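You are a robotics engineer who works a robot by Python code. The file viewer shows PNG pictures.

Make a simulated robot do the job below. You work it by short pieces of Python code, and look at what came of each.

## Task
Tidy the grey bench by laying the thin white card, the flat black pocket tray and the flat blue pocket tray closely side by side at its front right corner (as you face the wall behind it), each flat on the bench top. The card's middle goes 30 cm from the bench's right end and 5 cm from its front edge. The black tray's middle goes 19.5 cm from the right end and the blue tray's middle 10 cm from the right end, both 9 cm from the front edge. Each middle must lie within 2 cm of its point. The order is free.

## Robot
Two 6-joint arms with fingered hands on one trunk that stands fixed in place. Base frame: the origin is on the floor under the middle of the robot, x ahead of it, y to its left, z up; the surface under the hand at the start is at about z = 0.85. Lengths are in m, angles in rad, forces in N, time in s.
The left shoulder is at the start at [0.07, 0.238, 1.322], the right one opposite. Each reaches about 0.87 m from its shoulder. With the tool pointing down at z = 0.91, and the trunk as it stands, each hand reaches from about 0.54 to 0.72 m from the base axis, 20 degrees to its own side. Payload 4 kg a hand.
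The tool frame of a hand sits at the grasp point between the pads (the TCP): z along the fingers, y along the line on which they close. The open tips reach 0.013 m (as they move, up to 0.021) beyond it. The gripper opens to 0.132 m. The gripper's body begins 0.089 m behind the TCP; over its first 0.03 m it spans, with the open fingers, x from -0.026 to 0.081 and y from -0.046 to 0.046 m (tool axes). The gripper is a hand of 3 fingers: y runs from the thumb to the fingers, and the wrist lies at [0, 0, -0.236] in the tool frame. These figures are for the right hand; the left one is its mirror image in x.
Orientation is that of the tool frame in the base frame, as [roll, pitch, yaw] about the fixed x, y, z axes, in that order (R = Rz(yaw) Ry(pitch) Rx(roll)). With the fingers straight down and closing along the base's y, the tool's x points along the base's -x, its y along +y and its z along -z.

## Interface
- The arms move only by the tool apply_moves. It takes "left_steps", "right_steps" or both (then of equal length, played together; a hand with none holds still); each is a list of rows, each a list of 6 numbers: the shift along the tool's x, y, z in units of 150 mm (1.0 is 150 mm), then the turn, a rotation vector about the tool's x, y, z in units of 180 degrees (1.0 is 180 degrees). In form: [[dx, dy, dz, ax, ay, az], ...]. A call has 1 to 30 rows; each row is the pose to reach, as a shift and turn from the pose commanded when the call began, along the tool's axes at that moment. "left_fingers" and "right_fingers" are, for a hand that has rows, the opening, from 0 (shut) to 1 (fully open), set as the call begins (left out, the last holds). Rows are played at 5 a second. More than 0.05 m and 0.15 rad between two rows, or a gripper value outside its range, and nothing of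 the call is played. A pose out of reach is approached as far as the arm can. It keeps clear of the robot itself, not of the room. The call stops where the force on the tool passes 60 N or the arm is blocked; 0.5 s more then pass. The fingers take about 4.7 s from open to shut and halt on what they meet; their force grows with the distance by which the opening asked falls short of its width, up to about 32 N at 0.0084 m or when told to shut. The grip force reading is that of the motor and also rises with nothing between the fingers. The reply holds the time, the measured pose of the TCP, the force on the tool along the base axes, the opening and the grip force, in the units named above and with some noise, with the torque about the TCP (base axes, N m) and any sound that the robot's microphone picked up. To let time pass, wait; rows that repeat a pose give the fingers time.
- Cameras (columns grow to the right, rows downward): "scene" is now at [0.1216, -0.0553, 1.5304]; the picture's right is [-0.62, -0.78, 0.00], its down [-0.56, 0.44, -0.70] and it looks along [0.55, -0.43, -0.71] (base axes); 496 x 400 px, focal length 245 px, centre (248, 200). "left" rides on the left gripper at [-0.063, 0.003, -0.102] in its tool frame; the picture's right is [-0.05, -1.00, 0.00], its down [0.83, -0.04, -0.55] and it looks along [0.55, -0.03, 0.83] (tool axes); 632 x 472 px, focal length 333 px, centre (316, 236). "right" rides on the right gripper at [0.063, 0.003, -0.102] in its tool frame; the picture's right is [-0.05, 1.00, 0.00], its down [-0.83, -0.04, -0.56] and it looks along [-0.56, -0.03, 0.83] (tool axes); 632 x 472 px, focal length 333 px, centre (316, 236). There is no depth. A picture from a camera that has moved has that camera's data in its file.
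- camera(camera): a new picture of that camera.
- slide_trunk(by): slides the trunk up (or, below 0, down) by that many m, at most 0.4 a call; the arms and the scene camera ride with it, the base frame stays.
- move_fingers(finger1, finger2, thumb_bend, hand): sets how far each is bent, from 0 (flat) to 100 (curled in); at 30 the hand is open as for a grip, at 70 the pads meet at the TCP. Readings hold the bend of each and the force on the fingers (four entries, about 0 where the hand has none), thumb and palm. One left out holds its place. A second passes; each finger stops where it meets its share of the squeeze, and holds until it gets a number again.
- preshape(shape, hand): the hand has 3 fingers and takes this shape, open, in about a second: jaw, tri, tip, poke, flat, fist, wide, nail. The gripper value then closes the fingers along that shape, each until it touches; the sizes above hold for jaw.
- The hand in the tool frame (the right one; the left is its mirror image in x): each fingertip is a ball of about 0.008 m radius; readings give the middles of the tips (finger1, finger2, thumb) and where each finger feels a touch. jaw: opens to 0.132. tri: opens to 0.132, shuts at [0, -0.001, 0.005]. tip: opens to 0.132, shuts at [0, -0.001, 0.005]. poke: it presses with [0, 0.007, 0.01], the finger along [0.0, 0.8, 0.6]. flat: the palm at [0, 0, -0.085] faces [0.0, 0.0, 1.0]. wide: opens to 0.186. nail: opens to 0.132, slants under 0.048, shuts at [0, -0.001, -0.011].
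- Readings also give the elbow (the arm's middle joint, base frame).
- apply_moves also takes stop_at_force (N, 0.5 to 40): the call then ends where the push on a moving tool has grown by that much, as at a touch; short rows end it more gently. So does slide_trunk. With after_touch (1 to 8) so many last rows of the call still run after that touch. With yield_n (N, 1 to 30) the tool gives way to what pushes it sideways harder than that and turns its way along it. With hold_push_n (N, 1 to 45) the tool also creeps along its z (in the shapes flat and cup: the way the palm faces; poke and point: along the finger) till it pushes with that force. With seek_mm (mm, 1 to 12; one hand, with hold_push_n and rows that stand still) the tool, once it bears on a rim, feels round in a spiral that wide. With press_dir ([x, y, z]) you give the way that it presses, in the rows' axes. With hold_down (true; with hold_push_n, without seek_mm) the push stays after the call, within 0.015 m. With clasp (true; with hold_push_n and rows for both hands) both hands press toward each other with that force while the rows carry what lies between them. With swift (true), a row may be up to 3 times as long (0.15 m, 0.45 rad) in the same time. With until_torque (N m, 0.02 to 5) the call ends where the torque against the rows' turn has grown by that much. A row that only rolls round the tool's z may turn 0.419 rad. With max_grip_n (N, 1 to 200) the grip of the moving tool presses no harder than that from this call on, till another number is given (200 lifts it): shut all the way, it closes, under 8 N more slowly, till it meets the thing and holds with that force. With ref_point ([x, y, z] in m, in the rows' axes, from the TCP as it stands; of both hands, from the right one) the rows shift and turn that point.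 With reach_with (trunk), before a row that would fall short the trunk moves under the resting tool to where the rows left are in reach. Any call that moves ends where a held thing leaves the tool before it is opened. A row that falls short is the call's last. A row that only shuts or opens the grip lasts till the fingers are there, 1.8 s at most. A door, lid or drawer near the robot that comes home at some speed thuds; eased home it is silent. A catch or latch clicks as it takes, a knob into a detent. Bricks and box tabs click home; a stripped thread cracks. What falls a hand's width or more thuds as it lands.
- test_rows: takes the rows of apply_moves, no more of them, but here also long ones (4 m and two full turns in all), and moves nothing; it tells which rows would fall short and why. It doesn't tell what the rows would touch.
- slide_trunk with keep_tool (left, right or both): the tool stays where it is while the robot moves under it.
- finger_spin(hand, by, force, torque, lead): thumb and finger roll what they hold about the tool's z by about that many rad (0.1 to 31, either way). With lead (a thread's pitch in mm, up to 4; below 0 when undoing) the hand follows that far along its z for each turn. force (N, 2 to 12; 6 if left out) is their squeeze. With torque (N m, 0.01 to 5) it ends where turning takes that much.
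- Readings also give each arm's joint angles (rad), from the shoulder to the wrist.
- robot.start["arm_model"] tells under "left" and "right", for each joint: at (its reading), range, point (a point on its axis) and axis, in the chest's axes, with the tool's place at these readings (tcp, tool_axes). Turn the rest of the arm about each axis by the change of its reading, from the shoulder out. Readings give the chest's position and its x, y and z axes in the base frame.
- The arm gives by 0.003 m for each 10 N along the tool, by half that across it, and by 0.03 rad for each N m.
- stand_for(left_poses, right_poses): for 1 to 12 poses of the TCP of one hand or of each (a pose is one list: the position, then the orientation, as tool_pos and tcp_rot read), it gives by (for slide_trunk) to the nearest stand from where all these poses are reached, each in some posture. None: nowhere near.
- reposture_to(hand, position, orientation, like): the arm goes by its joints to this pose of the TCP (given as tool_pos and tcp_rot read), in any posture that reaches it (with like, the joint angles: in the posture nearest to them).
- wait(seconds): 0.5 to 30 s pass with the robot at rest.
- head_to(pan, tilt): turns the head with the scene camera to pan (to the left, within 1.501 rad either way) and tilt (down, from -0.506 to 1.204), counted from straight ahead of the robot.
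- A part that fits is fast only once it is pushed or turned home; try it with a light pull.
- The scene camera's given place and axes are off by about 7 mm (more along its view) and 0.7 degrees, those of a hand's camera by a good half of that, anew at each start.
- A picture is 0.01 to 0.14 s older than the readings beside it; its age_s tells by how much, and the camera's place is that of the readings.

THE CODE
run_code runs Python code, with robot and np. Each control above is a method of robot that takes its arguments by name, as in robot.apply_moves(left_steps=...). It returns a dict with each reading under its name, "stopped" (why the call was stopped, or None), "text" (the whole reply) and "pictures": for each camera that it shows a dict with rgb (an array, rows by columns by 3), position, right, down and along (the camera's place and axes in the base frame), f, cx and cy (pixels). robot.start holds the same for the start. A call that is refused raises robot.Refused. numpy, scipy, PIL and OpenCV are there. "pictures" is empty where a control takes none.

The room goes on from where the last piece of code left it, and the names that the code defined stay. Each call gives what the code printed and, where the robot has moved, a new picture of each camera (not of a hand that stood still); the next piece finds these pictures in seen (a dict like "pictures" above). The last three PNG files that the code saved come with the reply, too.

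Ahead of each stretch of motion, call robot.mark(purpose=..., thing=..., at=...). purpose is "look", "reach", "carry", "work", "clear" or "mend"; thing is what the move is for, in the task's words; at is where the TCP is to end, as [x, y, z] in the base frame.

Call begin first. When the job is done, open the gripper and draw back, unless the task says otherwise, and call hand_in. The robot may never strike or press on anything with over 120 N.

Request:
begin()

```text
The code runs in /workdir/runs/start0.
time_s: 0.0
left_tool_pos: [0.5445, 0.2372, 0.9144]
left_tcp_rot: [3.14, -0.002, 3.14]
left_contact_force: [-0.5, -0.3, -0.8]
left_moment: [-0.01, -0.01, -0.01]
left_gripper_width: 0.1317
left_grip_force: 0.1
left_shape: jaw
left_bend: [30.0, 30.0, 30.0]
left_finger forces: [0.1, 0.0, 0.0, 0.0, 0.1, 0.0]
left_fingertips: [[-0.0115, 0.0739, 0.0049], [0.0113, 0.0737, 0.0047], [0.0005, -0.0749, 0.0043]]
left_joint angles: [0.469, 0.0, 0.0, 1.522, 0.0, -1.99, 1.571]
left_elbow: [0.2431, 0.238, 1.0485]
right_tool_pos: [0.4253, -0.4779, 1.1308]
right_tcp_rot: [3.139, -0.001, -3.142]
right_contact_force: [0.2, -0.6, 0.2]
right_moment: [-0.01, 0.0, -0.02]
right_gripper_width: 0.1318
right_grip_force: 0.0
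right_shape: jaw
right_bend: [30.0, 30.0, 30.0]
right_finger forces: [0.1, 0.1, 0.0, 0.1, 0.0, 0.0]
right_fingertips: [[0.0121, 0.0742, 0.0051], [-0.0122, 0.0742, 0.0052], [-0.0001, -0.0754, 0.0036]]
right_joint angles: [-0.148, 1.96, 0.0, 1.862, -1.237, 1.318, 1.85]
right_elbow: [0.1156, -0.5359, 1.4383]
trunk travel left (down, up): [-0.768, 0.172]
chest position: [0.0025, -0.0019, 1.322]
chest axes: [[1.0, 0.0, -0.0024], [0.0, 1.0, 0.0011], [0.0024, -0.0011, 1.0]]
head pan, tilt: [-0.668, 0.792]
at 0 s; pictures: scene, right, left
```

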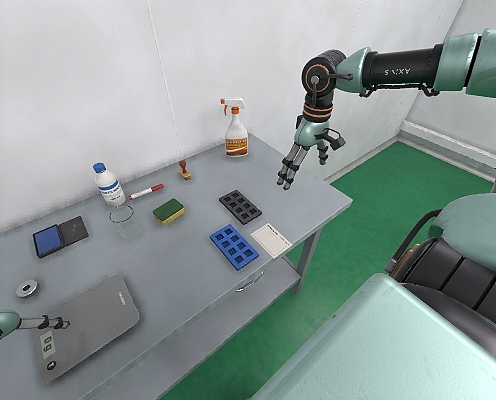

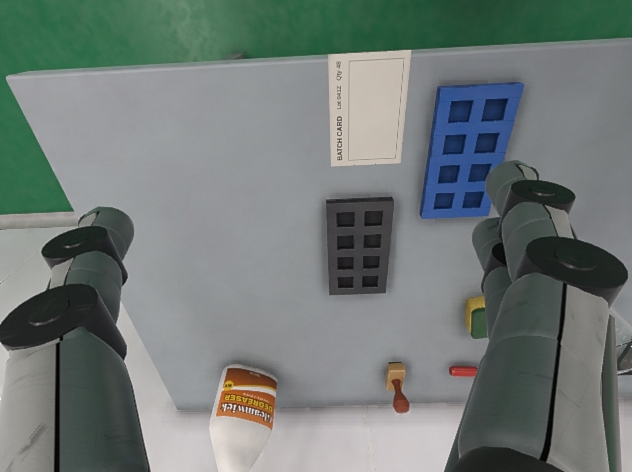

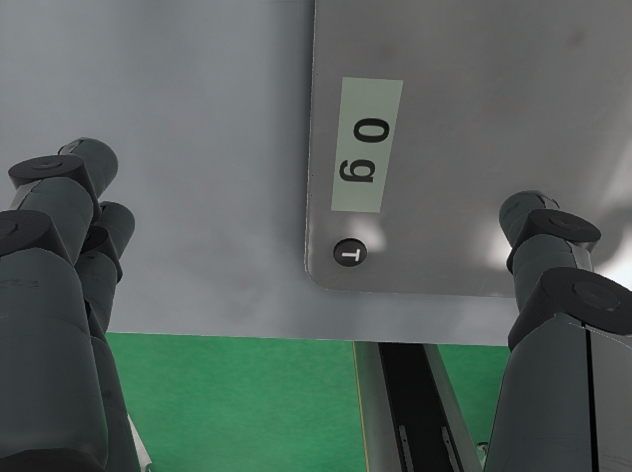

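```python
import numpy as np, cv2
from PIL import Image
S=robot.start
print(S.keys())
for k,p in S['pictures'].items():
    print(k,{a:(b if a!='rgb' else b.shape) for a,b in p.items()})
print(S['arm_model'])
def save(p,name,box=None,z=3):
    im=Image.fromarray(np.asarray(p['rgb']).astype(np.uint8))
    if box: im=im.crop(box)
    im=im.resize((im.width*z,im.height*z),Image.BICUBIC)
    im.save(name)
P=S['pictures']
save(P['right'],'r.png',(280,30,560,320),4)
save(P['scene'],'s.png',(150,140,380,320),5)
```

```text
dict_keys(['stopped', 'text', 'time_s', 'left_tool_pos', 'left_tcp_rot', 'left_contact_force', 'left_moment', 'left_gripper_width', 'left_grip_force', 'left_shape', 'left_bend', 'left_finger forces', 'left_fingertips', 'left_joint angles', 'left_elbow', 'right_tool_pos', 'right_tcp_rot', 'right_contact_force', 'right_moment', 'right_gripper_width', 'right_grip_force', 'right_shape', 'right_bend', 'right_finger forces', 'right_fingertips', 'right_joint angles', 'right_elbow', 'trunk travel left (down, up)', 'chest position', 'chest axes', 'head pan, tilt', 'pictures', 'arm_model'])
scene {'position': array([ 0.1216, -0.0553,  1.5304]), 'right': array([-6.197e-01, -7.848e-01,  6.000e-04]), 'down': array([-0.5609,  0.4424, -0.6998]), 'along': array([ 0.5489, -0.434 , -0.7144]), 'f': 245.1, 'cx': 248.0, 'cy': 200.0, 'age_s': 0.042, 'rgb': (400, 496, 3)}
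right {'position': array([ 0.3606, -0.4754,  1.2329]), 'right': array([5.290e-02, 9.986e-01, 8.000e-04]), 'down': array([ 0.8311, -0.0445,  0.5544]), 'along': array([ 0.5536, -0.0287, -0.8323]), 'f': 333.3, 'cx': 316.0, 'cy': 236.0, 'age_s': 0.045, 'rgb': (472, 632, 3)}
left {'position': array([0.6075, 0.2388, 1.0155]), 'right': array([ 5.120e-02, -9.987e-01, -3.000e-04]), 'down': array([-0.8299, -0.0427,  0.5563]), 'along': array([-0.5556, -0.0282, -0.831 ]), 'f': 333.3, 'cx': 316.0, 'cy': 236.0, 'age_s': 0.057, 'rgb': (472, 632, 3)}
{'left': {'at': [0.46967, -0.00017, 0.0, 1.52175, -0.00035, -1.99037, 1.57045], 'range': [[-1.15192, 2.96706], [-0.40143, 2.56563], [0.0, 0.0], [0.03491, 2.51327], [-2.86234, 2.86234], [-2.00713, 2.00713], [-3.00197, 3.00197]], 'point': [[0.0669, 0.1693, 0.0004], [0.0669, 0.2391, 0.0003], [0.1106, 0.239, -0.0853], [0.2393, 0.2387, -0.2715], [0.3436, 0.2387, -0.2574], [0.5392, 0.2388, -0.1693], [0.5394, 0.2388, -0.2243]], 'axis': [[0.0, -1.0, 0.0011], [0.8906, 0.0005, 0.4548], [0.0, 0.0, 0.0], [-0.0001, -1.0, 0.0012], [-0.9118, -0.0004, -0.4106], [0.0001, -1.0, 0.0008], [-0.0036, 0.0008, 1.0]], 'slides': [False, False, False, False, False, False, False], 'tcp': [0.54, 0.2386, -0.4056], 'tool_axes': [[-1.0, 0.0002, -0.0036], [0.0002, 1.0, -0.0008], [0.0036, -0.0008, -1.0]]}, 'right': {'at': [-0.14818, 1.9607, 0.0, 1.86244, -1.23709, 1.3172, 1.84935], 'range': [[-1.15192, 2.96706], [-0.40143, 2.56563], [0.0, 0.0], [0.03491, 2.51327], [-2.86234, 2.86234], [-2.00713, 2.00713], [-3.00197, 3.00197]], 'point': [[0.0669, -0.1665, 0.0008], [0.0669, -0.2363, 0.0008], [0.0722, -0.3252, 0.0371], [0.1142, -0.5326, 0.1174], [0.2183, -0.5323, 0.1019], [0.4182, -0.4753, 0.0488], [0.4184, -0.4754, -0.0062]], 'axis': [[0.0, -1.0, 0.0011], [-0.9894, 0.0002, 0.1453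], [0.0, 0.0, 0.0], [0.1344, 0.3811, 0.9147], [0.9317, 0.2657, -0.2476], [-0.2748, 0.9615, -0.0022], [0.0038, -0.0011, -1.0]], 'slides': [False, False, False, False, False, False, False], 'tcp': [0.4191, -0.4756, -0.1875], 'tool_axes': [[-1.0, 0.0002, -0.0038], [0.0002, 1.0, -0.0011], [0.0038, -0.0011, -1.0]]}}
at 0 s; pictures: r.png, s.png
```

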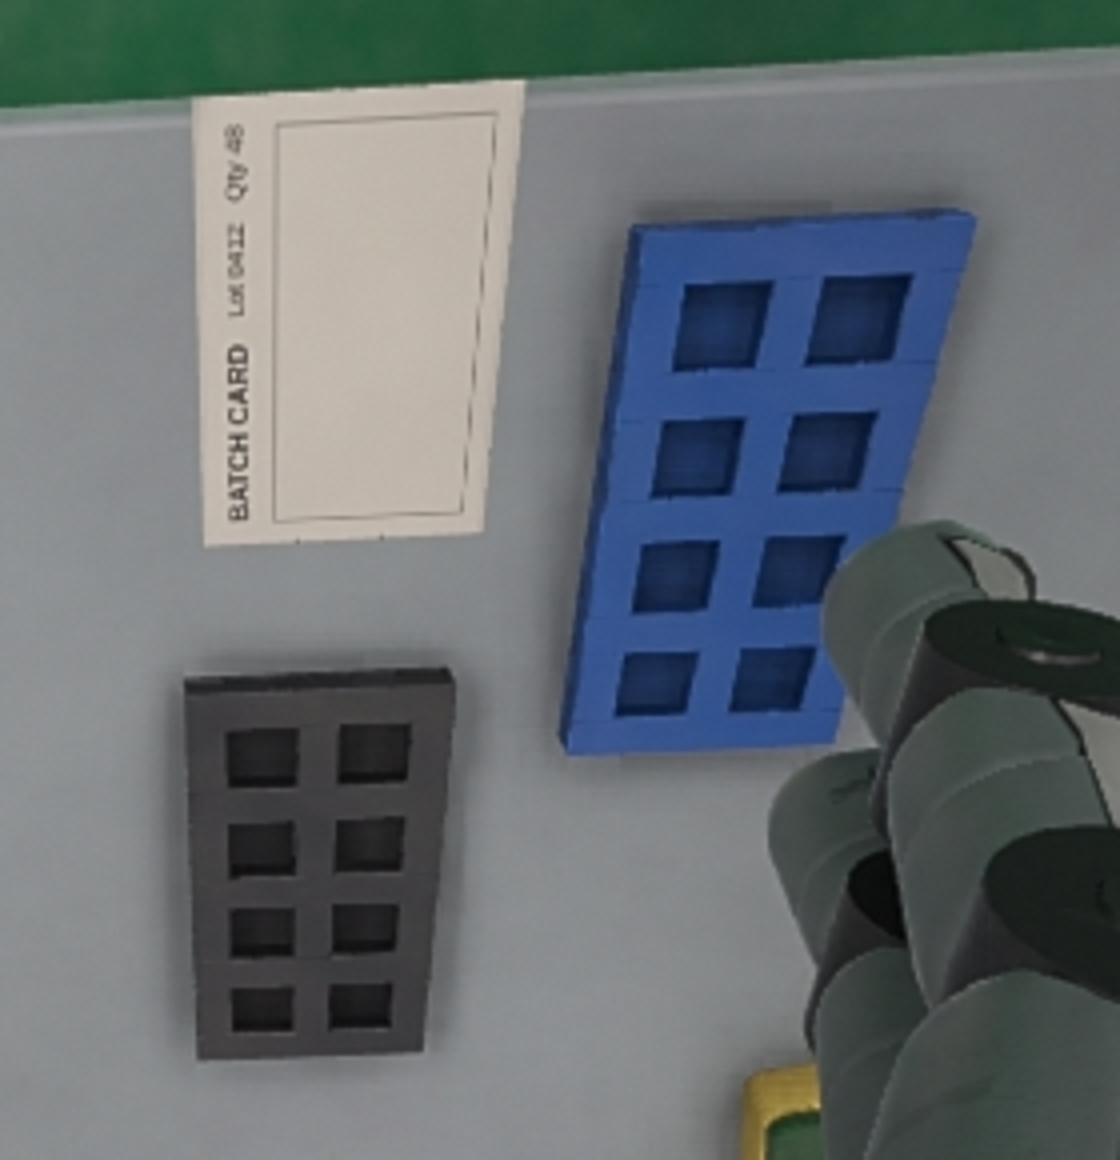

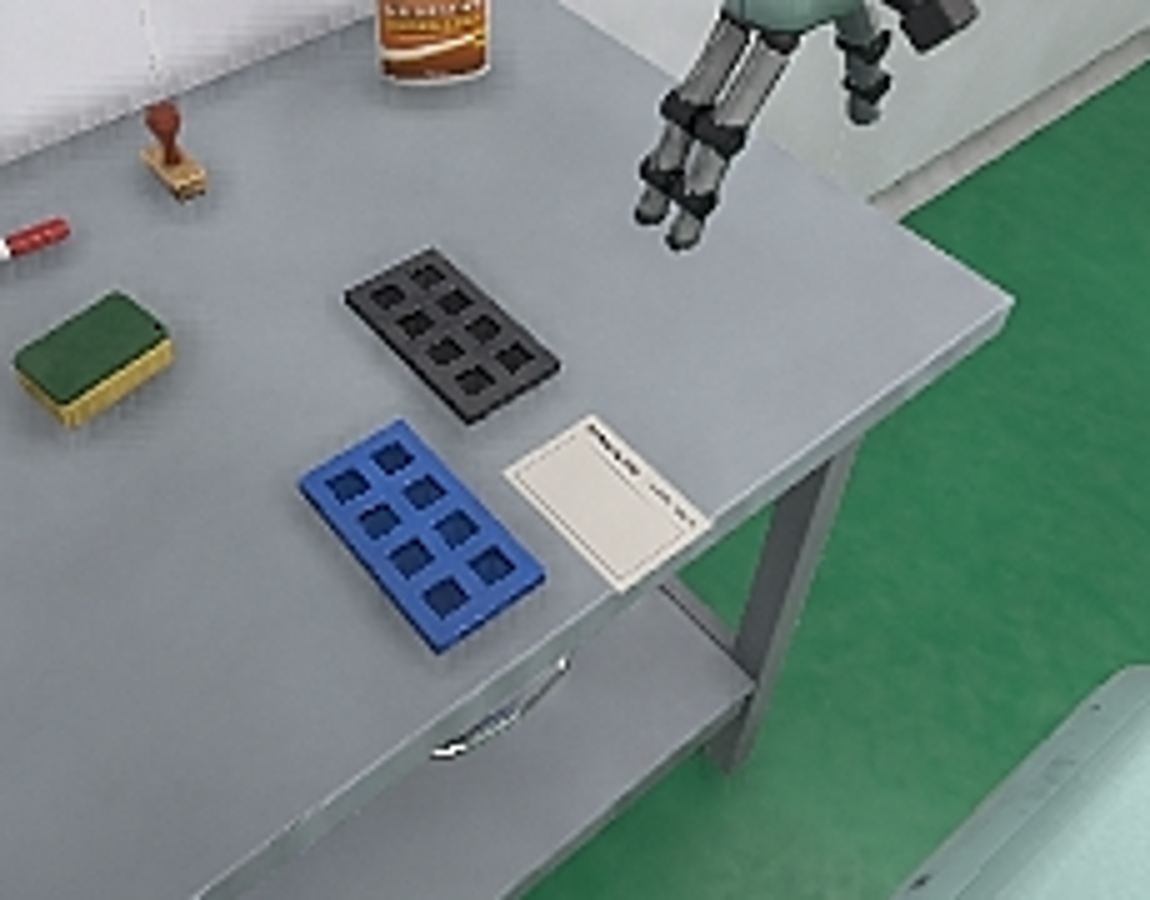

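```python
def ray(p,u,v):
    d=np.array(p['along'])+np.array(p['right'])*(u-p['cx'])/p['f']+np.array(p['down'])*(v-p['cy'])/p['f']
    return np.array(p['position']),d/np.linalg.norm(d)
def onz(p,u,v,z):
    o,d=ray(p,u,v); return o+d*(z-o[2])/d[2]
def tri(obs):
    A=np.zeros((3,3));b=np.zeros(3);rs=[]
    for p,u,v in obs:
        o,d=ray(p,u,v);M=np.eye(3)-np.outer(d,d);A+=M;b+=M@o;rs.append((o,M))
    x=np.linalg.solve(A,b);return x,[np.linalg.norm(M@(x-o)) for o,M in rs]
def proj(p,x):
    d=np.array(x)-p['position'];z=d@p['along']
    return p['cx']+p['f']*(d@p['right'])/z,p['cy']+p['f']*(d@p['down'])/z
np.set_printoptions(precision=4,suppress=True)
R=lambda x,y:(280+x/4,30+y/4)
Sx=lambda x,y:(150+x/5,140+y/5)
pts={'card_fr':(R(192,98),Sx(712,524)),'card_fl':(R(526,79),Sx(622,592)),'card_bl':(R(483,532),Sx(502,472)),'card_br':(R(204,547),Sx(591,415)),
'blue_fr':(R(637,233),Sx(546,571)),'blue_fl':(R(977,216),Sx(439,646)),'blue_bl':(R(835,742),Sx(299,480)),'blue_br':(R(568,755),Sx(400,420)),
'blk_fr':(R(185,693),Sx(560,362)),'blk_fl':(R(456,683),Sx(470,415)),'blk_bl':(R(424,1051),Sx(344,292)),'blk_br':(R(197,1060),Sx(431,247)),
'corner':((6,76),Sx(1016,299))}
for k,(a,b) in pts.items():
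    x,e=tri([(P['right'],*a),(P['scene'],*b)])
    print(k,x,np.round(e,4),onz(P['right'],*a,0.85),onz(P['scene'],*b,0.85))
print([onz(P['right'],*a,0.85) for a in [(177,410),(75,212),(631,41),(300,60)]])
print([onz(P['left'],*a,0.85) for a in [(110,333),(510,346)]])
save(P['right'],'r.png',(0,30,200,230),5)
save(P['right'],'r2.png',None,2)
save(P['scene'],'s.png',None,3)
```

```text
card_fr [ 0.397  -0.4642  0.8354] [0.0004 0.0004] [ 0.3953 -0.4648  0.85  ] [ 0.3915 -0.4554  0.85  ]
card_fl [ 0.3956 -0.3787  0.8401] [0.001 0.001] [ 0.3956 -0.3807  0.85  ] [ 0.3907 -0.3743  0.85  ]
card_bl [ 0.5185 -0.3786  0.8383] [0.0014 0.0014] [ 0.5152 -0.381   0.85  ] [ 0.5102 -0.3731  0.85  ]
card_br [ 0.5218 -0.4649  0.8315] [0.0012 0.0012] [ 0.5155 -0.4651  0.85  ] [ 0.5099 -0.4541  0.85  ]
blue_fr [ 0.4332 -0.3471  0.8485] [0.0005 0.0005] [ 0.4333 -0.3474  0.85  ] [ 0.432  -0.3465  0.85  ]
blue_fl [ 0.4321 -0.2604  0.853 ] [0.0012 0.0012] [ 0.4339 -0.2581  0.85  ] [ 0.4322 -0.2615  0.85  ]
blue_bl [ 0.5911 -0.2601  0.8524] [0.002 0.002] [ 0.5949 -0.258   0.85  ] [ 0.5904 -0.2607  0.85  ]
blue_br [ 0.594  -0.3458  0.8482] [0.002 0.002] [ 0.5952 -0.3459  0.85  ] [ 0.5904 -0.3447  0.85  ]
blk_fr [ 0.5665 -0.4728  0.8448] [0.0012 0.0012] [ 0.5651 -0.4726  0.85  ] [ 0.5618 -0.4695  0.85  ]
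blk_fl [ 0.5639 -0.3859  0.8514] [0.0013 0.0013] [ 0.5661 -0.3853  0.85  ] [ 0.5633 -0.3865  0.85  ]
blk_bl [ 0.7249 -0.3854  0.8495] [0.0019 0.0019] [ 0.7271 -0.3854  0.85  ] [ 0.722  -0.3844  0.85  ]
blk_br [ 0.7302 -0.4735  0.8435] [0.0024 0.0024] [ 0.7272 -0.4738  0.85  ] [ 0.7213 -0.4684  0.85  ]
corner [ 0.4007 -0.8195  0.8259] [0.0022 0.0022] [ 0.3973 -0.8015  0.85  ] [ 0.3918 -0.7907  0.85  ]
[array([ 1.0411, -0.8056,  0.85  ]), array([ 0.5604, -0.8034,  0.85  ]), array([ 0.3995, -0.1637,  0.85  ]), array([ 0.3988, -0.4935,  0.85  ])]
[array([0.4024, 0.3815, 0.85  ]), array([0.4031, 0.0794, 0.85  ])]
at 0 s; pictures: r.png, r2.png, s.png
```

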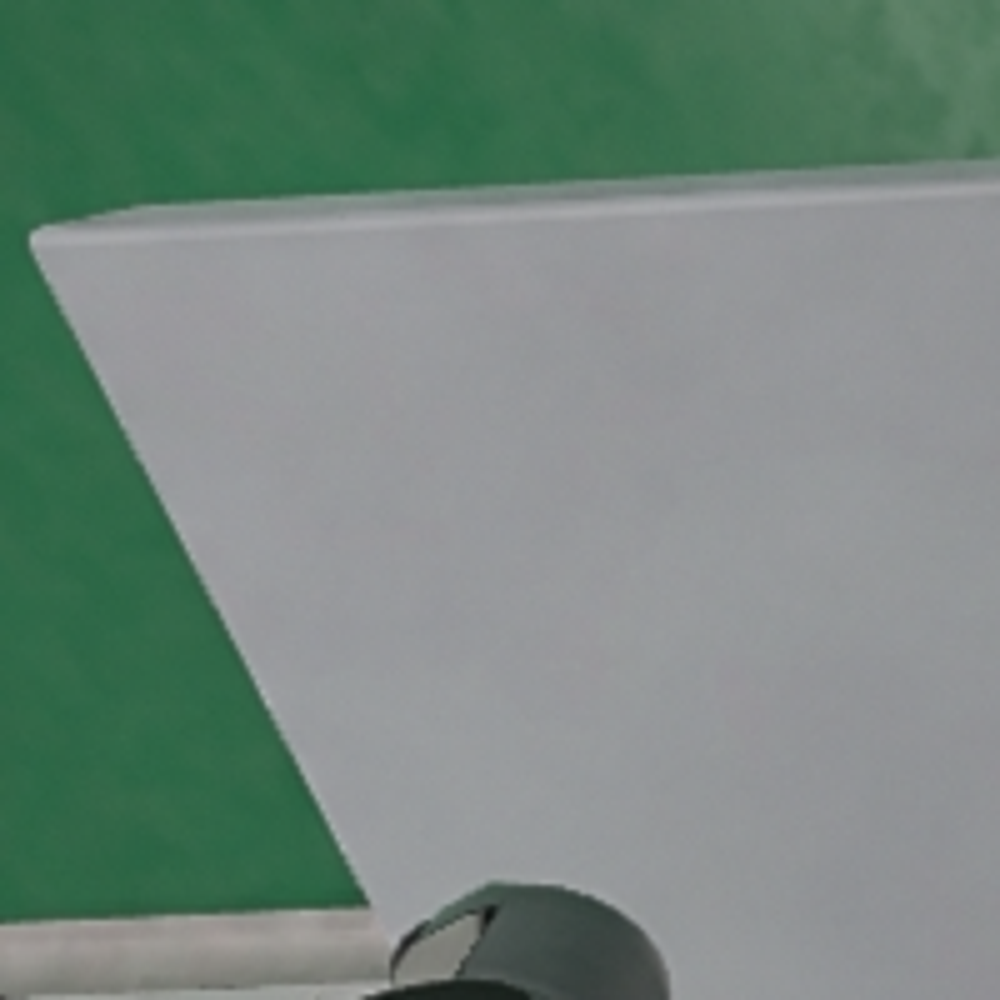

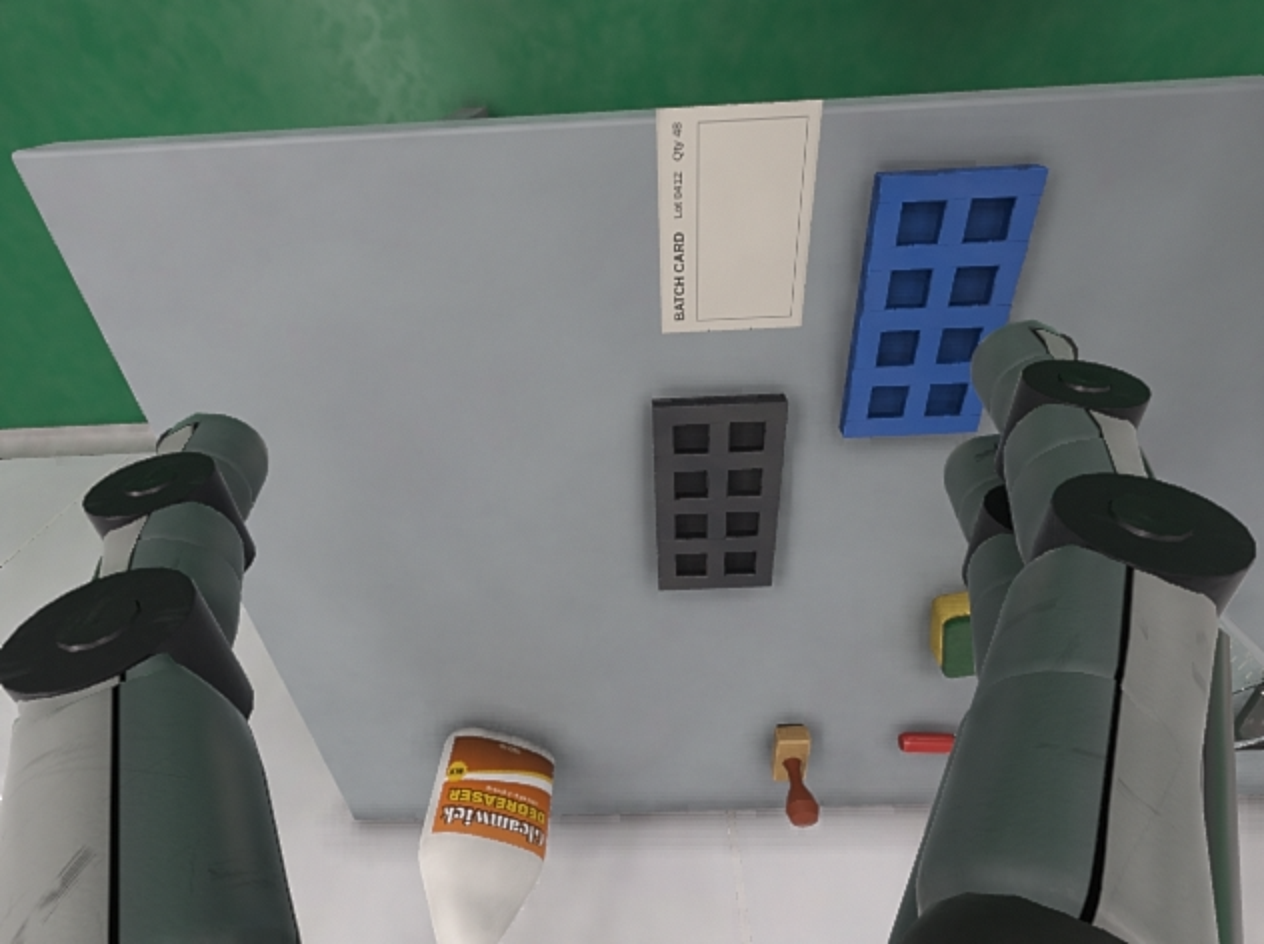

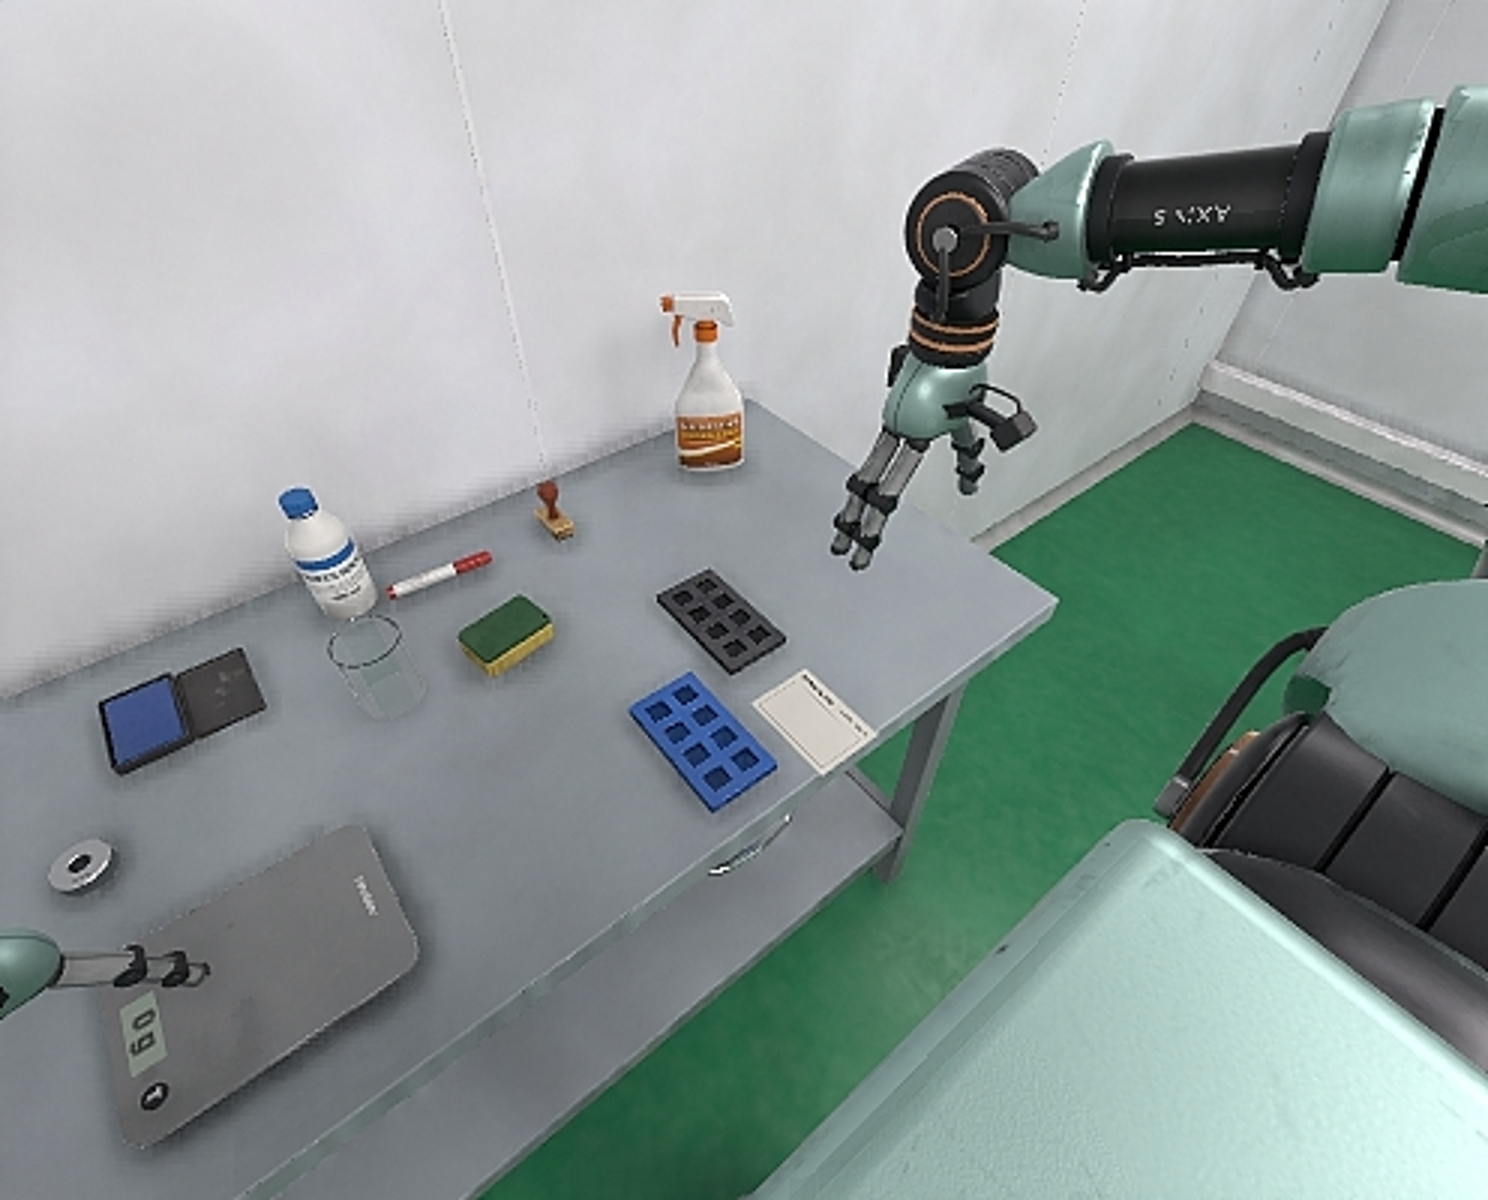

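```python
from scipy.spatial.transform import Rotation as Rot
for n in ['blue','blk']:
    c=np.array([onz(P['right'],*pts[n+'_'+k][0],0.86) for k in ['fr','fl','bl','br']]);print(n,c,c.mean(0))
down=[np.pi,0,np.pi]
poses={'blue':[0.51,-0.307,0.87],'blue_up':[0.51,-0.307,0.94],'blueT':[0.49,-0.70,0.87],'blueT_up':[0.49,-0.70,0.93],'blk':[0.64,-0.43,0.87],'blkT':[0.49,-0.605,0.87],'card':[0.455,-0.423,0.87],'cardT':[0.455,-0.5,0.87]}
for k,v in poses.items():
    print(k,robot.stand_for(right_poses=[v+down]))
print(robot.stand_for(right_poses=[v+down for v in poses.values()]))
def rows_from(p0,R0,wps):
    out=[]
    for p,Rm in wps:
        d=R0.T@(np.array(p)-p0)/0.15
        a=Rot.from_matrix(R0.T@Rm).as_rotvec()/np.pi
        out.append([float(x) for x in (*d,*a)])
    return out
RD=Rot.from_euler('xyz',down).as_matrix()
p0=np.array(S['right_tool_pos'])
for k,v in poses.items():
    print(k,robot.test_rows(right_steps=rows_from(p0,RD,[(v,RD)]))['text'])
```

```text
blue [[ 0.4314 -0.3507  0.86  ]
 [ 0.432  -0.2638  0.86  ]
 [ 0.5888 -0.2637  0.86  ]
 [ 0.5891 -0.3492  0.86  ]] [ 0.5103 -0.3069  0.86  ]
blk [[ 0.5597 -0.4727  0.86  ]
 [ 0.5607 -0.3876  0.86  ]
 [ 0.7176 -0.3877  0.86  ]
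 [ 0.7176 -0.4738  0.86  ]] [ 0.6389 -0.4305  0.86  ]
blue {'stopped': None, 'text': 'by: 0.0', 'by': 0.0, 'pictures': {}}
blue_up {'stopped': None, 'text': 'by: 0.1', 'by': 0.1, 'pictures': {}}
blueT {'stopped': None, 'text': 'by: None', 'by': None, 'pictures': {}}
blueT_up {'stopped': None, 'text': 'by: None', 'by': None, 'pictures': {}}
blk {'stopped': None, 'text': 'by: -0.2', 'by': -0.2, 'pictures': {}}
blkT {'stopped': None, 'text': 'by: -0.2', 'by': -0.2, 'pictures': {}}
card {'stopped': None, 'text': 'by: 0.0', 'by': 0.0, 'pictures': {}}
cardT {'stopped': None, 'text': 'by: 0.0', 'by': 0.0, 'pictures': {}}
{'stopped': None, 'text': 'by: None', 'by': None, 'pictures': {}}
blue right hand would fall short: row 1 (row 1: joint 2 at its end (1 is at the shoulder); short by 0.148 m and 0.0 rad; another posture of the arm reaches the last pose; with reach_with the robot looks for a place from which the rows are in reach)
right fingertips at the last pose, as now bent (base frame): [[0.495, -0.232, 0.867], [0.519, -0.232, 0.867], [0.507, -0.381, 0.868]]
blue_up right hand would fall short: row 1 (row 1: joint 2 at its end (1 is at the shoulder); short by 0.116 m and 0.0 rad; the last pose is in reach with the trunk moved by 0.05 m; with reach_with the robot looks for a place from which the rows are in reach)
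right fingertips at the last pose, as now bent (base frame): [[0.495, -0.232, 0.937], [0.519, -0.232, 0.937], [0.507, -0.381, 0.938]]
blueT right hand would fall short: row 1 (row 1: joint 1 at its end (1 is at the shoulder); short by 0.099 m and 0.0 rad; the last pose is in reach with the trunk moved by -0.1 m; with reach_with the robot looks for a place from which the rows are in reach)
right fingertips at the last pose, as now bent (base frame): [[0.475, -0.625, 0.867], [0.499, -0.625, 0.867], [0.487, -0.774, 0.868]]
blueT_up right hand would fall short: row 1 (row 1: joint 1 at its end (1 is at the shoulder); short by 0.059 m and 0.0 rad; the last pose is in reach with the trunk moved by -0.05 m; with reach_with the robot looks for a place from which the rows are in reach)
right fingertips at the last pose, as now bent (base frame): [[0.475, -0.625, 0.927], [0.499, -0.625, 0.927], [0.487, -0.774, 0.928]]
blk right hand would fall short: row 1 (row 1: joint 2 at its end (1 is at the shoulder); short by 0.164 m and 0.0 rad; another posture of the arm reaches the last pose; with reach_with the robot looks for a place from which the rows are in reach)
right fingertips at the last pose, as now bent (base frame): [[0.625, -0.355, 0.867], [0.649, -0.355, 0.867], [0.637, -0.504, 0.868]]
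blkT right hand would fall short: row 1 (row 1: joint 1 at its end (1 is at the shoulder); short by 0.055 m and 0.0 rad; another posture of the arm reaches the last pose; with reach_with the robot looks for a place from which the rows are in reach)
right fingertips at the last pose, as now bent (base frame): [[0.475, -0.53, 0.867], [0.499, -0.53, 0.867], [0.487, -0.679, 0.868]]
card right hand would fall short: row 1 (row 1: joint 1, 2 at its end (1 is at the shoulder); short by 0.004 m and 0.0 rad; another posture of the arm reaches the last pose; with reach_with the robot looks for a place from which the rows are in reach)
right fingertips at the last pose, as now bent (base frame): [[0.44, -0.348, 0.867], [0.464, -0.348, 0.867], [0.452, -0.497, 0.868]]
cardT right hand would fall short: row 1 (row 1: joint 1 at its end (1 is at the shoulder); short by 0.008 m and 0.0 rad; another posture of the arm reaches the last pose; with reach_with the robot looks for a place from which the rows are in reach)
right fingertips at the last pose, as now bent (base frame): [[0.44, -0.425, 0.867], [0.464, -0.425, 0.867], [0.452, -0.574, 0.868]]
at 0 s; pictures: scene
```

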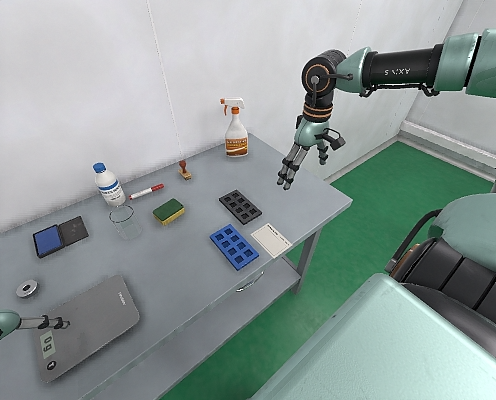

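```python
from scipy.optimize import least_squares
M=S['arm_model']['right']
at=np.array(M['at']);rng=np.array(M['range']);PT=np.array(M['point']);AX=np.array(M['axis'])
act=[0,1,3,4,5,6]
C0=np.array(S['chest position']);CA=np.array(S['chest axes']).T
def fk(q,dz=0,full=False):
    Rm=np.eye(3);t=np.zeros(3);ps=[]
    for i in range(7):
        ps.append(C0+[0,0,dz]+CA@(Rm@PT[i]+t))
        if i==2: continue
        Ri=Rot.from_rotvec(AX[i]/np.linalg.norm(AX[i])*(q[i]-at[i])).as_matrix()
        t=t+Rm@(PT[i]-Ri@PT[i]);Rm=Rm@Ri
    p=C0+[0,0,dz]+CA@(Rm@np.array(M['tcp'])+t);Ro=CA@Rm@np.array(M['tool_axes']).T
    return (p,Ro,ps) if full else (p,Ro)
q0=np.array(S['right_joint angles'])
print(fk(q0,full=True))
def ik(p,Rm,q,dz=0):
    def f(x):
        qq=np.zeros(7);qq[act]=x;a,b=fk(qq,dz)
        return np.r_[a-p,0.3*Rot.from_matrix(b@Rm.T).as_rotvec()]
    r=least_squares(f,np.array(q)[act],method='lm')
    qq=np.zeros(7);qq[act]=r.x
    return qq,np.linalg.norm(r.fun)
def margin(q): return min(np.min((q-rng[:,0])[act]),np.min((rng[:,1]-q)[act]))
def allik(p,Rm,dz,n=14):
    out=[];rs=np.random.RandomState(0)
    for i in range(n):
        q,e=ik(np.array(p),Rm,q0 if i==0 else rs.uniform(rng[:,0],rng[:,1]),dz)
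        q=(q+np.pi)%(2*np.pi)-np.pi
        if e<1e-4 and margin(q)>-0.15 and not any(np.abs(q-o).max()<0.02 for o in out): out.append(q)
    return out
import time;t=time.time()
for dz in [-0.1,-0.15,-0.2,-0.25]:
    print('dz',dz)
    for k,v in poses.items():
        for q in allik(v,RD,dz,8): print('  ',k,np.round(q,2),round(margin(q),2),np.round(fk(q,dz,True)[2][3],2))
print(time.time()-t)
```

```text
(array([ 0.421 , -0.4774,  1.1329]), array([[-1.    ,  0.0014,  0.001 ],
       [ 0.0014,  1.    ,  0.0005],
       [-0.001 ,  0.0005, -1.    ]]), [array([ 0.0694, -0.1684,  1.3225]), array([ 0.0694, -0.2382,  1.3224]), array([ 0.0748, -0.3272,  1.3585]), array([ 0.1169, -0.5347,  1.4383]), array([ 0.221 , -0.5344,  1.4226]), array([ 0.4208, -0.4774,  1.3692]), array([ 0.4209, -0.4775,  1.3142])])
dz -0.1
   blueT [ 1.01  0.83  0.    0.4  -2.74  1.57  0.82] 0.12 [ 0.27 -0.48  1.13]
   blueT [ 1.01  0.84  0.    0.4   0.4  -1.57 -2.32] 0.36 [ 0.27 -0.48  1.13]
   blueT_up [-1.28  2.27  0.    0.57 -0.24  1.2   0.81] -0.13 [ 0.28 -0.48  1.25]
   blueT_up [ 1.01  0.87  0.    0.57  0.43 -1.74 -2.29] 0.26 [ 0.26 -0.48  1.14]
   blueT_up [ 1.01  0.87  0.    0.57 -2.72  1.74  0.86] 0.15 [ 0.26 -0.48  1.14]
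   blk [ 0.97  0.34  0.    0.76 -2.95  1.75  1.32] -0.09 [ 0.34 -0.35  1.08]
   blk [ 0.97  0.34  0.    0.76  0.19 -1.76 -1.82] 0.25 [ 0.34 -0.35  1.08]
   blkT [-1.08  2.28  0.    1.12 -0.5   0.85  1.12] 0.07 [ 0.27 -0.48  1.3 ]
   blkT [ 0.54  0.86  0.    1.12 -2.41  1.79  1.23] 0.21 [ 0.2  -0.48  1.06]
   blkT [ 0.54  0.86  0.    1.12  0.73 -1.79 -1.91] 0.21 [ 0.2  -0.48  1.06]
   card [-0.84  2.42  0.    1.8  -0.94  0.58  1.84] 0.15 [ 0.27 -0.45  1.36]
   card [ 0.25  0.72  0.    1.8  -2.36  1.99  1.73] 0.02 [ 0.16 -0.45  1.  ]
   card [ 0.25  0.72  0.    1.8   0.78 -1.99 -1.41] 0.02 [ 0.16 -0.45  1.  ]
   card [-0.84  2.42  0.    1.8   2.2  -0.58 -1.3 ] 0.15 [ 0.27 -0.45  1.36]
   cardT [-0.83  2.24  0.    1.63 -0.96  0.71  1.64] 0.32 [ 0.24 -0.49  1.33]
   cardT [-0.83  2.24  0.    1.63  2.18 -0.71 -1.5 ] 0.32 [ 0.24 -0.49  1.33]
   cardT [ 0.24  0.91  0.    1.63 -2.22  1.85  1.62] 0.16 [ 0.15 -0.49  1.04]
dz -0.15
   blueT [ 1.    0.87  0.    0.55 -2.71  1.72  0.85] 0.15 [ 0.26 -0.48  1.09]
   blueT [ 1.    0.87  0.    0.55  0.43 -1.72 -2.29] 0.29 [ 0.26 -0.48  1.09]
   blueT_up [-1.13  2.26  0.    0.61 -0.35  1.27  0.84] 0.02 [ 0.27 -0.49  1.23]
   blueT_up [-1.13  2.26  0.    0.61  2.79 -1.27 -2.3 ] 0.02 [ 0.27 -0.49  1.23]
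   blueT_up [ 1.1   0.89  0.    0.61  0.38 -1.85 -2.29] 0.16 [ 0.26 -0.49  1.11]
   blk [ 1.02  0.35  0.    0.84  0.19 -1.88 -1.82] 0.13 [ 0.34 -0.35  1.04]
   blk [ 1.02  0.35  0.    0.84 -2.95  1.88  1.33] -0.09 [ 0.34 -0.35  1.04]
   blkT [-0.91  2.24  0.    1.18 -0.63  0.95  1.19] 0.24 [ 0.25 -0.49  1.27]
   blkT [ 0.6   0.9   0.    1.18  0.75 -1.9  -1.89] 0.11 [ 0.21 -0.49  1.02]
   blkT [ 0.6   0.9   0.    1.18 -2.39  1.9   1.25] 0.11 [ 0.21 -0.49  1.02]
   card [-0.68  2.37  0.    1.84 -0.97  0.72  1.86] 0.19 [ 0.24 -0.46  1.33]
   card [ 0.34  0.77  0.    1.84  0.86 -2.09 -1.35] -0.09 [ 0.17 -0.46  0.97]
   card [ 0.34  0.77  0.    1.84 -2.28  2.09  1.79] -0.09 [ 0.17 -0.46  0.97]
   card [-0.68  2.37  0.    1.84  2.17 -0.72 -1.28] 0.2 [ 0.24 -0.46  1.33]
   cardT [-0.65  2.18  0.    1.67 -1.03  0.86  1.68] 0.39 [ 0.2 -0.5  1.3]
   cardT [-0.65  2.18  0.    1.67  2.11 -0.86 -1.46] 0.39 [ 0.2 -0.5  1.3]
   cardT [ 0.31  0.97  0.    1.67 -2.15  1.94  1.66] 0.07 [ 0.15 -0.5   1.01]
   cardT [ 0.31  0.97  0.    1.67  1.   -1.94 -1.48] 0.07 [ 0.15 -0.5   1.01]
dz -0.2
   blueT [-1.15  2.26  0.    0.61 -0.34  1.26  0.84] -0.0 [ 0.27 -0.49  1.18]
   blueT [ 1.08  0.89  0.    0.61  0.39 -1.83 -2.29] 0.18 [ 0.26 -0.49  1.05]
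   blueT_up [-1.03  2.26  0.    0.58 -0.42  1.37  0.86] 0.12 [ 0.26 -0.48  1.2 ]
   blueT_up [ 1.24  0.88  0.    0.59  0.27 -1.93 -2.32] 0.08 [ 0.27 -0.49  1.08]
   blueT_up [ 1.24  0.88  0.    0.59 -2.87  1.93  0.82] -0.01 [ 0.27 -0.49  1.08]
   blueT_up [-1.03  2.26  0.    0.59  2.72 -1.37 -2.28] 0.12 [ 0.26 -0.48  1.2 ]
   blk [ 1.09  0.36  0.    0.87 -2.96  1.98  1.32] -0.1 [ 0.35 -0.35  1.01]
   blk [ 1.09  0.36  0.    0.87  0.18 -1.98 -1.82] 0.03 [ 0.35 -0.35  1.01]
   blkT [-0.77  2.22  0.    1.2  -0.71  1.06  1.24] 0.34 [ 0.23 -0.49  1.24]
   blkT [ 0.69  0.92  0.    1.2   0.74 -2.01 -1.89] -0.0 [ 0.22 -0.49  0.99]
   blkT [-0.77  2.22  0.    1.2   2.43 -1.06 -1.91] 0.34 [ 0.23 -0.49  1.24]
   blkT [ 0.69  0.92  0.    1.2  -2.4   2.01  1.25] -0.0 [ 0.22 -0.49  0.99]
   card [-0.53  2.35  0.    1.86 -0.96  0.85  1.85] 0.22 [ 0.21 -0.47  1.3 ]
   cardT [-0.5   2.15  0.    1.69 -1.06  1.01  1.69] 0.42 [ 0.18 -0.51  1.26]
   cardT [ 0.41  1.    0.    1.69 -2.1   2.05  1.69] -0.04 [ 0.17 -0.51  0.97]
   cardT [-0.5   2.15  0.    1.69  2.09 -1.01 -1.45] 0.42 [ 0.18 -0.51  1.26]
   cardT [ 0.41  1.    0.    1.69  1.05 -2.05 -1.46] -0.04 [ 0.17 -0.51  0.97]
dz -0.25
   blueT [-1.04  2.26  0.    0.59 -0.41  1.35  0.86] 0.11 [ 0.26 -0.49  1.15]
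   blueT [-1.04  2.26  0.    0.59  2.73 -1.35 -2.29] 0.11 [ 0.26 -0.49  1.15]
   blueT [ 1.2   0.88  0.    0.6   0.3  -1.91 -2.32] 0.09 [ 0.27 -0.49  1.03]
   blueT_up [-0.99  2.29  0.    0.49 -0.42  1.5   0.84] 0.16 [ 0.26 -0.48  1.16]
   blueT_up [ 1.43  0.85  0.    0.49  0.11 -1.96 -2.37] 0.04 [ 0.28 -0.48  1.07]
   blueT_up [-0.99  2.29  0.    0.49  2.72 -1.5  -2.3 ] 0.15 [ 0.26 -0.48  1.16]
   blueT_up [ 1.87  0.82  0.   -0.11 -0.22 -1.66 -2.39] -0.15 [ 0.27 -0.47  1.17]
   blk [ 1.18  0.36  0.    0.86 -2.99  2.06  1.31] -0.13 [ 0.36 -0.35  0.99]
   blk [ 1.18  0.36  0.    0.86  0.15 -2.06 -1.83] -0.05 [ 0.36 -0.35  0.99]
   blkT [-0.66  2.23  0.    1.2  -0.75  1.17  1.25] 0.34 [ 0.21 -0.49  1.21]
   blkT [-0.66  2.23  0.    1.2   2.39 -1.17 -1.89] 0.34 [ 0.21 -0.49  1.21]
   blkT [ 0.82  0.91  0.    1.2  -2.45  2.12  1.22] -0.12 [ 0.23 -0.49  0.96]
   blkT [ 0.82  0.91  0.    1.2   0.69 -2.12 -1.92] -0.12 [ 0.23 -0.49  0.96]
   card [-0.41  2.35  0.    1.86 -0.91  0.98  1.82] 0.21 [ 0.19 -0.47  1.27]
   card [-0.41  2.35  0.    1.86  2.23 -0.98 -1.33] 0.21 [ 0.19 -0.47  1.27]
   cardT [-0.37  2.15  0.    1.69 -1.03  1.14  1.68] 0.41 [ 0.16 -0.51  1.23]
7.359240531921387
at 0 s; pictures: none, as the robot has not moved
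```

```python
qa=np.array([0.5,0.5,0,1.4,-2.6,1.9,1.5]);qb=np.array([0.5,0.5,0,1.4,0.54,-1.9,-1.6])
poses['blue_up']=[0.51,-0.307,0.91];poses['blueT_up']=[0.49,-0.70,0.90];poses['blkF']=[0.61,-0.43,0.87];poses['mid']=[0.51,-0.45,0.90]
for dz in [0.1,0.05,0,-0.03,-0.06,-0.08]:
    print('dz',dz)
    for k,v in poses.items():
        q,e=ik(np.array(v),RD,qa,dz)
        print('  ',k,np.round(q,2),round(margin(q),2),round(e,3))
for dz in [0,0.05]:
  for qq in (qa,qb):
    q,e=ik(np.array([0.51,-0.35,0.93]),RD,qq,dz);print(dz,q)
    for s in np.linspace(0,1,9):
        p,Rm=fk(q0+(q-q0)*s,dz);print('   ',p,Rm[:,2])
```

```text
dz 0.1
   blue [ 0.31  0.16  0.    1.28 -2.99  1.59  1.53] -0.13 0.0
   blue_up [ 0.31  0.17  0.    1.4  -2.98  1.71  1.54] -0.11 0.0
   blueT [ 0.78  0.72  0.    0.19 -2.62  1.07  0.8 ] 0.15 0.051
   blueT_up [ 0.83  0.74  0.    0.19 -2.64  1.14  0.79] 0.15 0.039
   blk [ 0.96  0.29  0.    0.19 -2.97  1.11  1.27] -0.1 0.034
   blkT [ 0.81  0.61  0.    0.19 -2.69  1.14  0.9 ] 0.15 0.002
   card [ 0.15  0.46  0.    1.36 -2.69  1.54  1.48] 0.18 0.0
   cardT [ 0.22  0.59  0.    1.17 -2.56  1.45  1.35] 0.3 0.0
   blkF [ 0.94  0.3   0.    0.19 -2.95  1.13  1.25] -0.09 0.013
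   mid [ 0.37  0.46  0.    1.15 -2.72  1.56  1.39] 0.15 0.0
dz 0.05
   blue [ 0.31  0.18  0.    1.43 -2.97  1.74  1.55] -0.11 0.0
   blue_up [ 0.33  0.19  0.    1.53 -2.95  1.86  1.56] -0.09 0.0
   blueT [ 0.87  0.75  0.    0.19 -2.66  1.18  0.79] 0.15 0.033
   blueT_up [ 0.92  0.77  0.    0.19 -2.69  1.24  0.78] 0.15 0.023
   blk [ 1.03  0.3   0.    0.19 -2.98  1.21  1.26] -0.12 0.016
   blkT [ 0.57  0.68  0.    0.7  -2.58  1.42  1.06] 0.29 0.0
   card [ 0.15  0.52  0.    1.51 -2.62  1.67  1.54] 0.24 0.0
   cardT [ 0.19  0.67  0.    1.33 -2.49  1.57  1.43] 0.37 0.0
   blkF [ 0.87  0.32  0.    0.47 -2.93  1.37  1.28] -0.07 0.0
   mid [ 0.37  0.51  0.    1.3  -2.67  1.7   1.44] 0.2 0.0
dz 0
   blue [ 0.34  0.19  0.    1.55 -2.95  1.89  1.57] -0.09 0.0
   blue_up [ 0.37  0.21  0.    1.63 -2.93  2.    1.58] -0.06 0.0
   blueT [ 0.96  0.78  0.    0.19 -2.72  1.28  0.78] 0.15 0.018
   blueT_up [ 1.02  0.79  0.    0.19 -2.75  1.35  0.78] 0.11 0.01
   blk [ 1.11  0.31  0.    0.19 -3.    1.32  1.26] -0.14 0.001
   blkT [ 0.52  0.75  0.    0.9  -2.51  1.56  1.14] 0.35 0.0
   card [ 0.16  0.59  0.    1.63 -2.54  1.78  1.61] 0.23 0.0
   cardT [ 0.18  0.75  0.    1.46 -2.4   1.67  1.5 ] 0.34 0.0
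   blkF [ 0.79  0.34  0.    0.76 -2.9   1.58  1.32] -0.04 0.0
   mid [ 0.39  0.56  0.    1.41 -2.61  1.82  1.48] 0.18 0.0
dz -0.03
   blue [ 0.36  0.21  0.    1.61 -2.93  1.97  1.58] -0.07 0.0
   blue_up [ 0.41  0.22  0.    1.68 -2.91  2.08  1.6 ] -0.08 0.0
   blueT [ 1.02  0.79  0.    0.19 -2.75  1.35  0.78] 0.11 0.01
   blueT_up [ 1.08  0.8   0.    0.19 -2.79  1.41  0.77] 0.07 0.004
   blk [ 0.98  0.32  0.    0.52 -2.97  1.53  1.29] -0.1 0.0
   blkT [ 0.51  0.78  0.    0.99 -2.47  1.64  1.17] 0.37 0.0
   card [ 0.18  0.63  0.    1.69 -2.49  1.85  1.65] 0.16 0.0
   cardT [ 0.19  0.8   0.    1.52 -2.35  1.73  1.54] 0.28 0.0
   blkF [ 0.79  0.36  0.    0.86 -2.89  1.68  1.34] -0.03 0.0
   mid [ 0.41  0.58  0.    1.46 -2.58  1.9   1.51] 0.11 0.0
dz -0.06
   blue [ 0.39  0.22  0.    1.66 -2.92  2.06  1.59] -0.05 0.0
   blue_up [ 0.45  0.23  0.    1.72 -2.89  2.16  1.61] -0.16 0.0
   blueT [ 1.08  0.8   0.    0.19 -2.79  1.41  0.77] 0.07 0.004
   blueT_up [ 1.04  0.82  0.    0.33 -2.76  1.52  0.8 ] 0.1 0.0
   blk [ 0.96  0.33  0.    0.65 -2.95  1.64  1.31] -0.09 0.0
   blkT [ 0.51  0.82  0.    1.06 -2.44  1.71  1.2 ] 0.3 0.0
   card [ 0.2   0.67  0.    1.74 -2.44  1.91  1.68] 0.1 0.0
   cardT [ 0.21  0.85  0.    1.57 -2.3   1.78  1.57] 0.23 0.0
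   blkF [ 0.8   0.37  0.    0.94 -2.88  1.76  1.35] -0.02 0.0
   mid [ 0.45  0.61  0.    1.51 -2.55  1.96  1.53] 0.04 0.0
dz -0.08
   blue [ 0.42  0.22  0.    1.69 -2.9   2.11  1.6 ] -0.1 0.0
   blue_up [ 0.48  0.23  0.    1.74 -2.88  2.22  1.62] -0.21 0.0
   blueT [ 1.12  0.81  0.    0.19 -2.82  1.44  0.77] 0.04 0.0
   blueT_up [ 1.    0.84  0.    0.44 -2.73  1.61  0.83] 0.14 0.0
   blk [ 0.97  0.34  0.    0.71 -2.95  1.7   1.31] -0.09 0.0
   blkT [ 0.52  0.84  0.    1.09 -2.43  1.75  1.22] 0.26 0.0
   card [ 0.23  0.7   0.    1.77 -2.4   1.95  1.71] 0.06 0.0
   cardT [ 0.22  0.88  0.    1.6  -2.26  1.81  1.6 ] 0.19 0.0
   blkF [ 0.81  0.38  0.    0.98 -2.88  1.81  1.36] -0.01 0.0
   mid [ 0.47  0.62  0.    1.53 -2.53  2.01  1.54] -0.0 0.0
0 [ 0.3952  0.3422  0.      1.6259 -2.7911  2.0178  1.5912]
    [ 0.421  -0.4774  1.1329] [ 0.001   0.0005 -1.    ]
    [ 0.425  -0.5036  1.1086] [ 0.0436 -0.0095 -0.999 ]
    [ 0.4311 -0.52    1.0784] [ 0.076  -0.02   -0.9969]
    [ 0.4398 -0.5245  1.0448] [ 0.0956 -0.0284 -0.995 ]
    [ 0.4514 -0.516   1.0105] [ 0.1013 -0.0328 -0.9943]
    [ 0.4653 -0.4936  0.9788] [ 0.0932 -0.0317 -0.9952]
    [ 0.4808 -0.4576  0.9528] [ 0.0722 -0.0249 -0.9971]
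    [ 0.4963 -0.4091  0.9356] [ 0.0404 -0.0135 -0.9991]
    [ 0.51 -0.35  0.93] [ 0.  0. -1.]
0 [ 0.3951  0.3425  0.      1.6261  0.3511 -2.018  -1.5502]
    [ 0.421  -0.4774  1.1329] [ 0.001   0.0005 -1.    ]
    [ 0.5172 -0.4045  1.155 ] [ 0.4338  0.4099 -0.8024]
    [ 0.5988 -0.3944  1.2316] [ 0.7856  0.5113 -0.3484]
    [ 0.6451 -0.4572  1.2963] [0.9641 0.2563 0.0693]
    [ 0.6547 -0.5532  1.2918] [ 0.9619 -0.1906  0.196 ]
    [ 0.6396 -0.6174  1.2059] [ 0.8307 -0.5557 -0.0339]
    [ 0.6106 -0.5997  1.0773] [ 0.6217 -0.6265 -0.4702]
    [ 0.5689 -0.496   0.9693] [ 0.3474 -0.3816 -0.8566]
    [ 0.51 -0.35  0.93] [ 0.  0. -1.]
0.05 [ 0.3473  0.3142  0.      1.5357 -2.8311  1.8847  1.5593]
    [ 0.421  -0.4774  1.1829] [ 0.001   0.0005 -1.    ]
    [ 0.4288 -0.5069  1.1563] [ 0.0569 -0.008  -0.9984]
    [ 0.4369 -0.5265  1.1226] [ 0.0978 -0.0177 -0.9951]
    [ 0.4462 -0.5336  1.0839] [ 0.121  -0.0258 -0.9923]
    [ 0.457  -0.5265  1.043 ] [ 0.126  -0.0298 -0.9916]
    [ 0.4695 -0.504   1.0034] [ 0.1137 -0.0282 -0.9931]
    [ 0.4833 -0.4661  0.9689] [ 0.0864 -0.0211 -0.996 ]
    [ 0.4973 -0.414   0.9434] [ 0.0473 -0.0105 -0.9988]
    [ 0.51 -0.35  0.93] [ 0.  0. -1.]
0.05 [ 0.3472  0.3145  0.      1.5359  0.311  -1.8849 -1.5822]
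    [ 0.421  -0.4774  1.1829] [ 0.001   0.0005 -1.    ]
    [ 0.5149 -0.4096  1.2003] [ 0.4213  0.4036 -0.8122]
    [ 0.5965 -0.4021  1.2681] [ 0.7732  0.5084 -0.3792]
    [ 0.6452 -0.4643  1.3244] [0.9632 0.2676 0.0253]
    [ 0.6572 -0.5587  1.3147] [ 0.9733 -0.1663  0.1583]
    [ 0.6422 -0.6232  1.226 ] [ 0.8446 -0.5329 -0.0512]
    [ 0.6113 -0.6076  1.0932] [ 0.628  -0.6202 -0.47  ]
    [ 0.5679 -0.5037  0.9778] [ 0.3462 -0.3904 -0.8531]
    [ 0.51 -0.35  0.93] [ 0.  0. -1.]
at 0 s; pictures: none, as the robot has not moved
```

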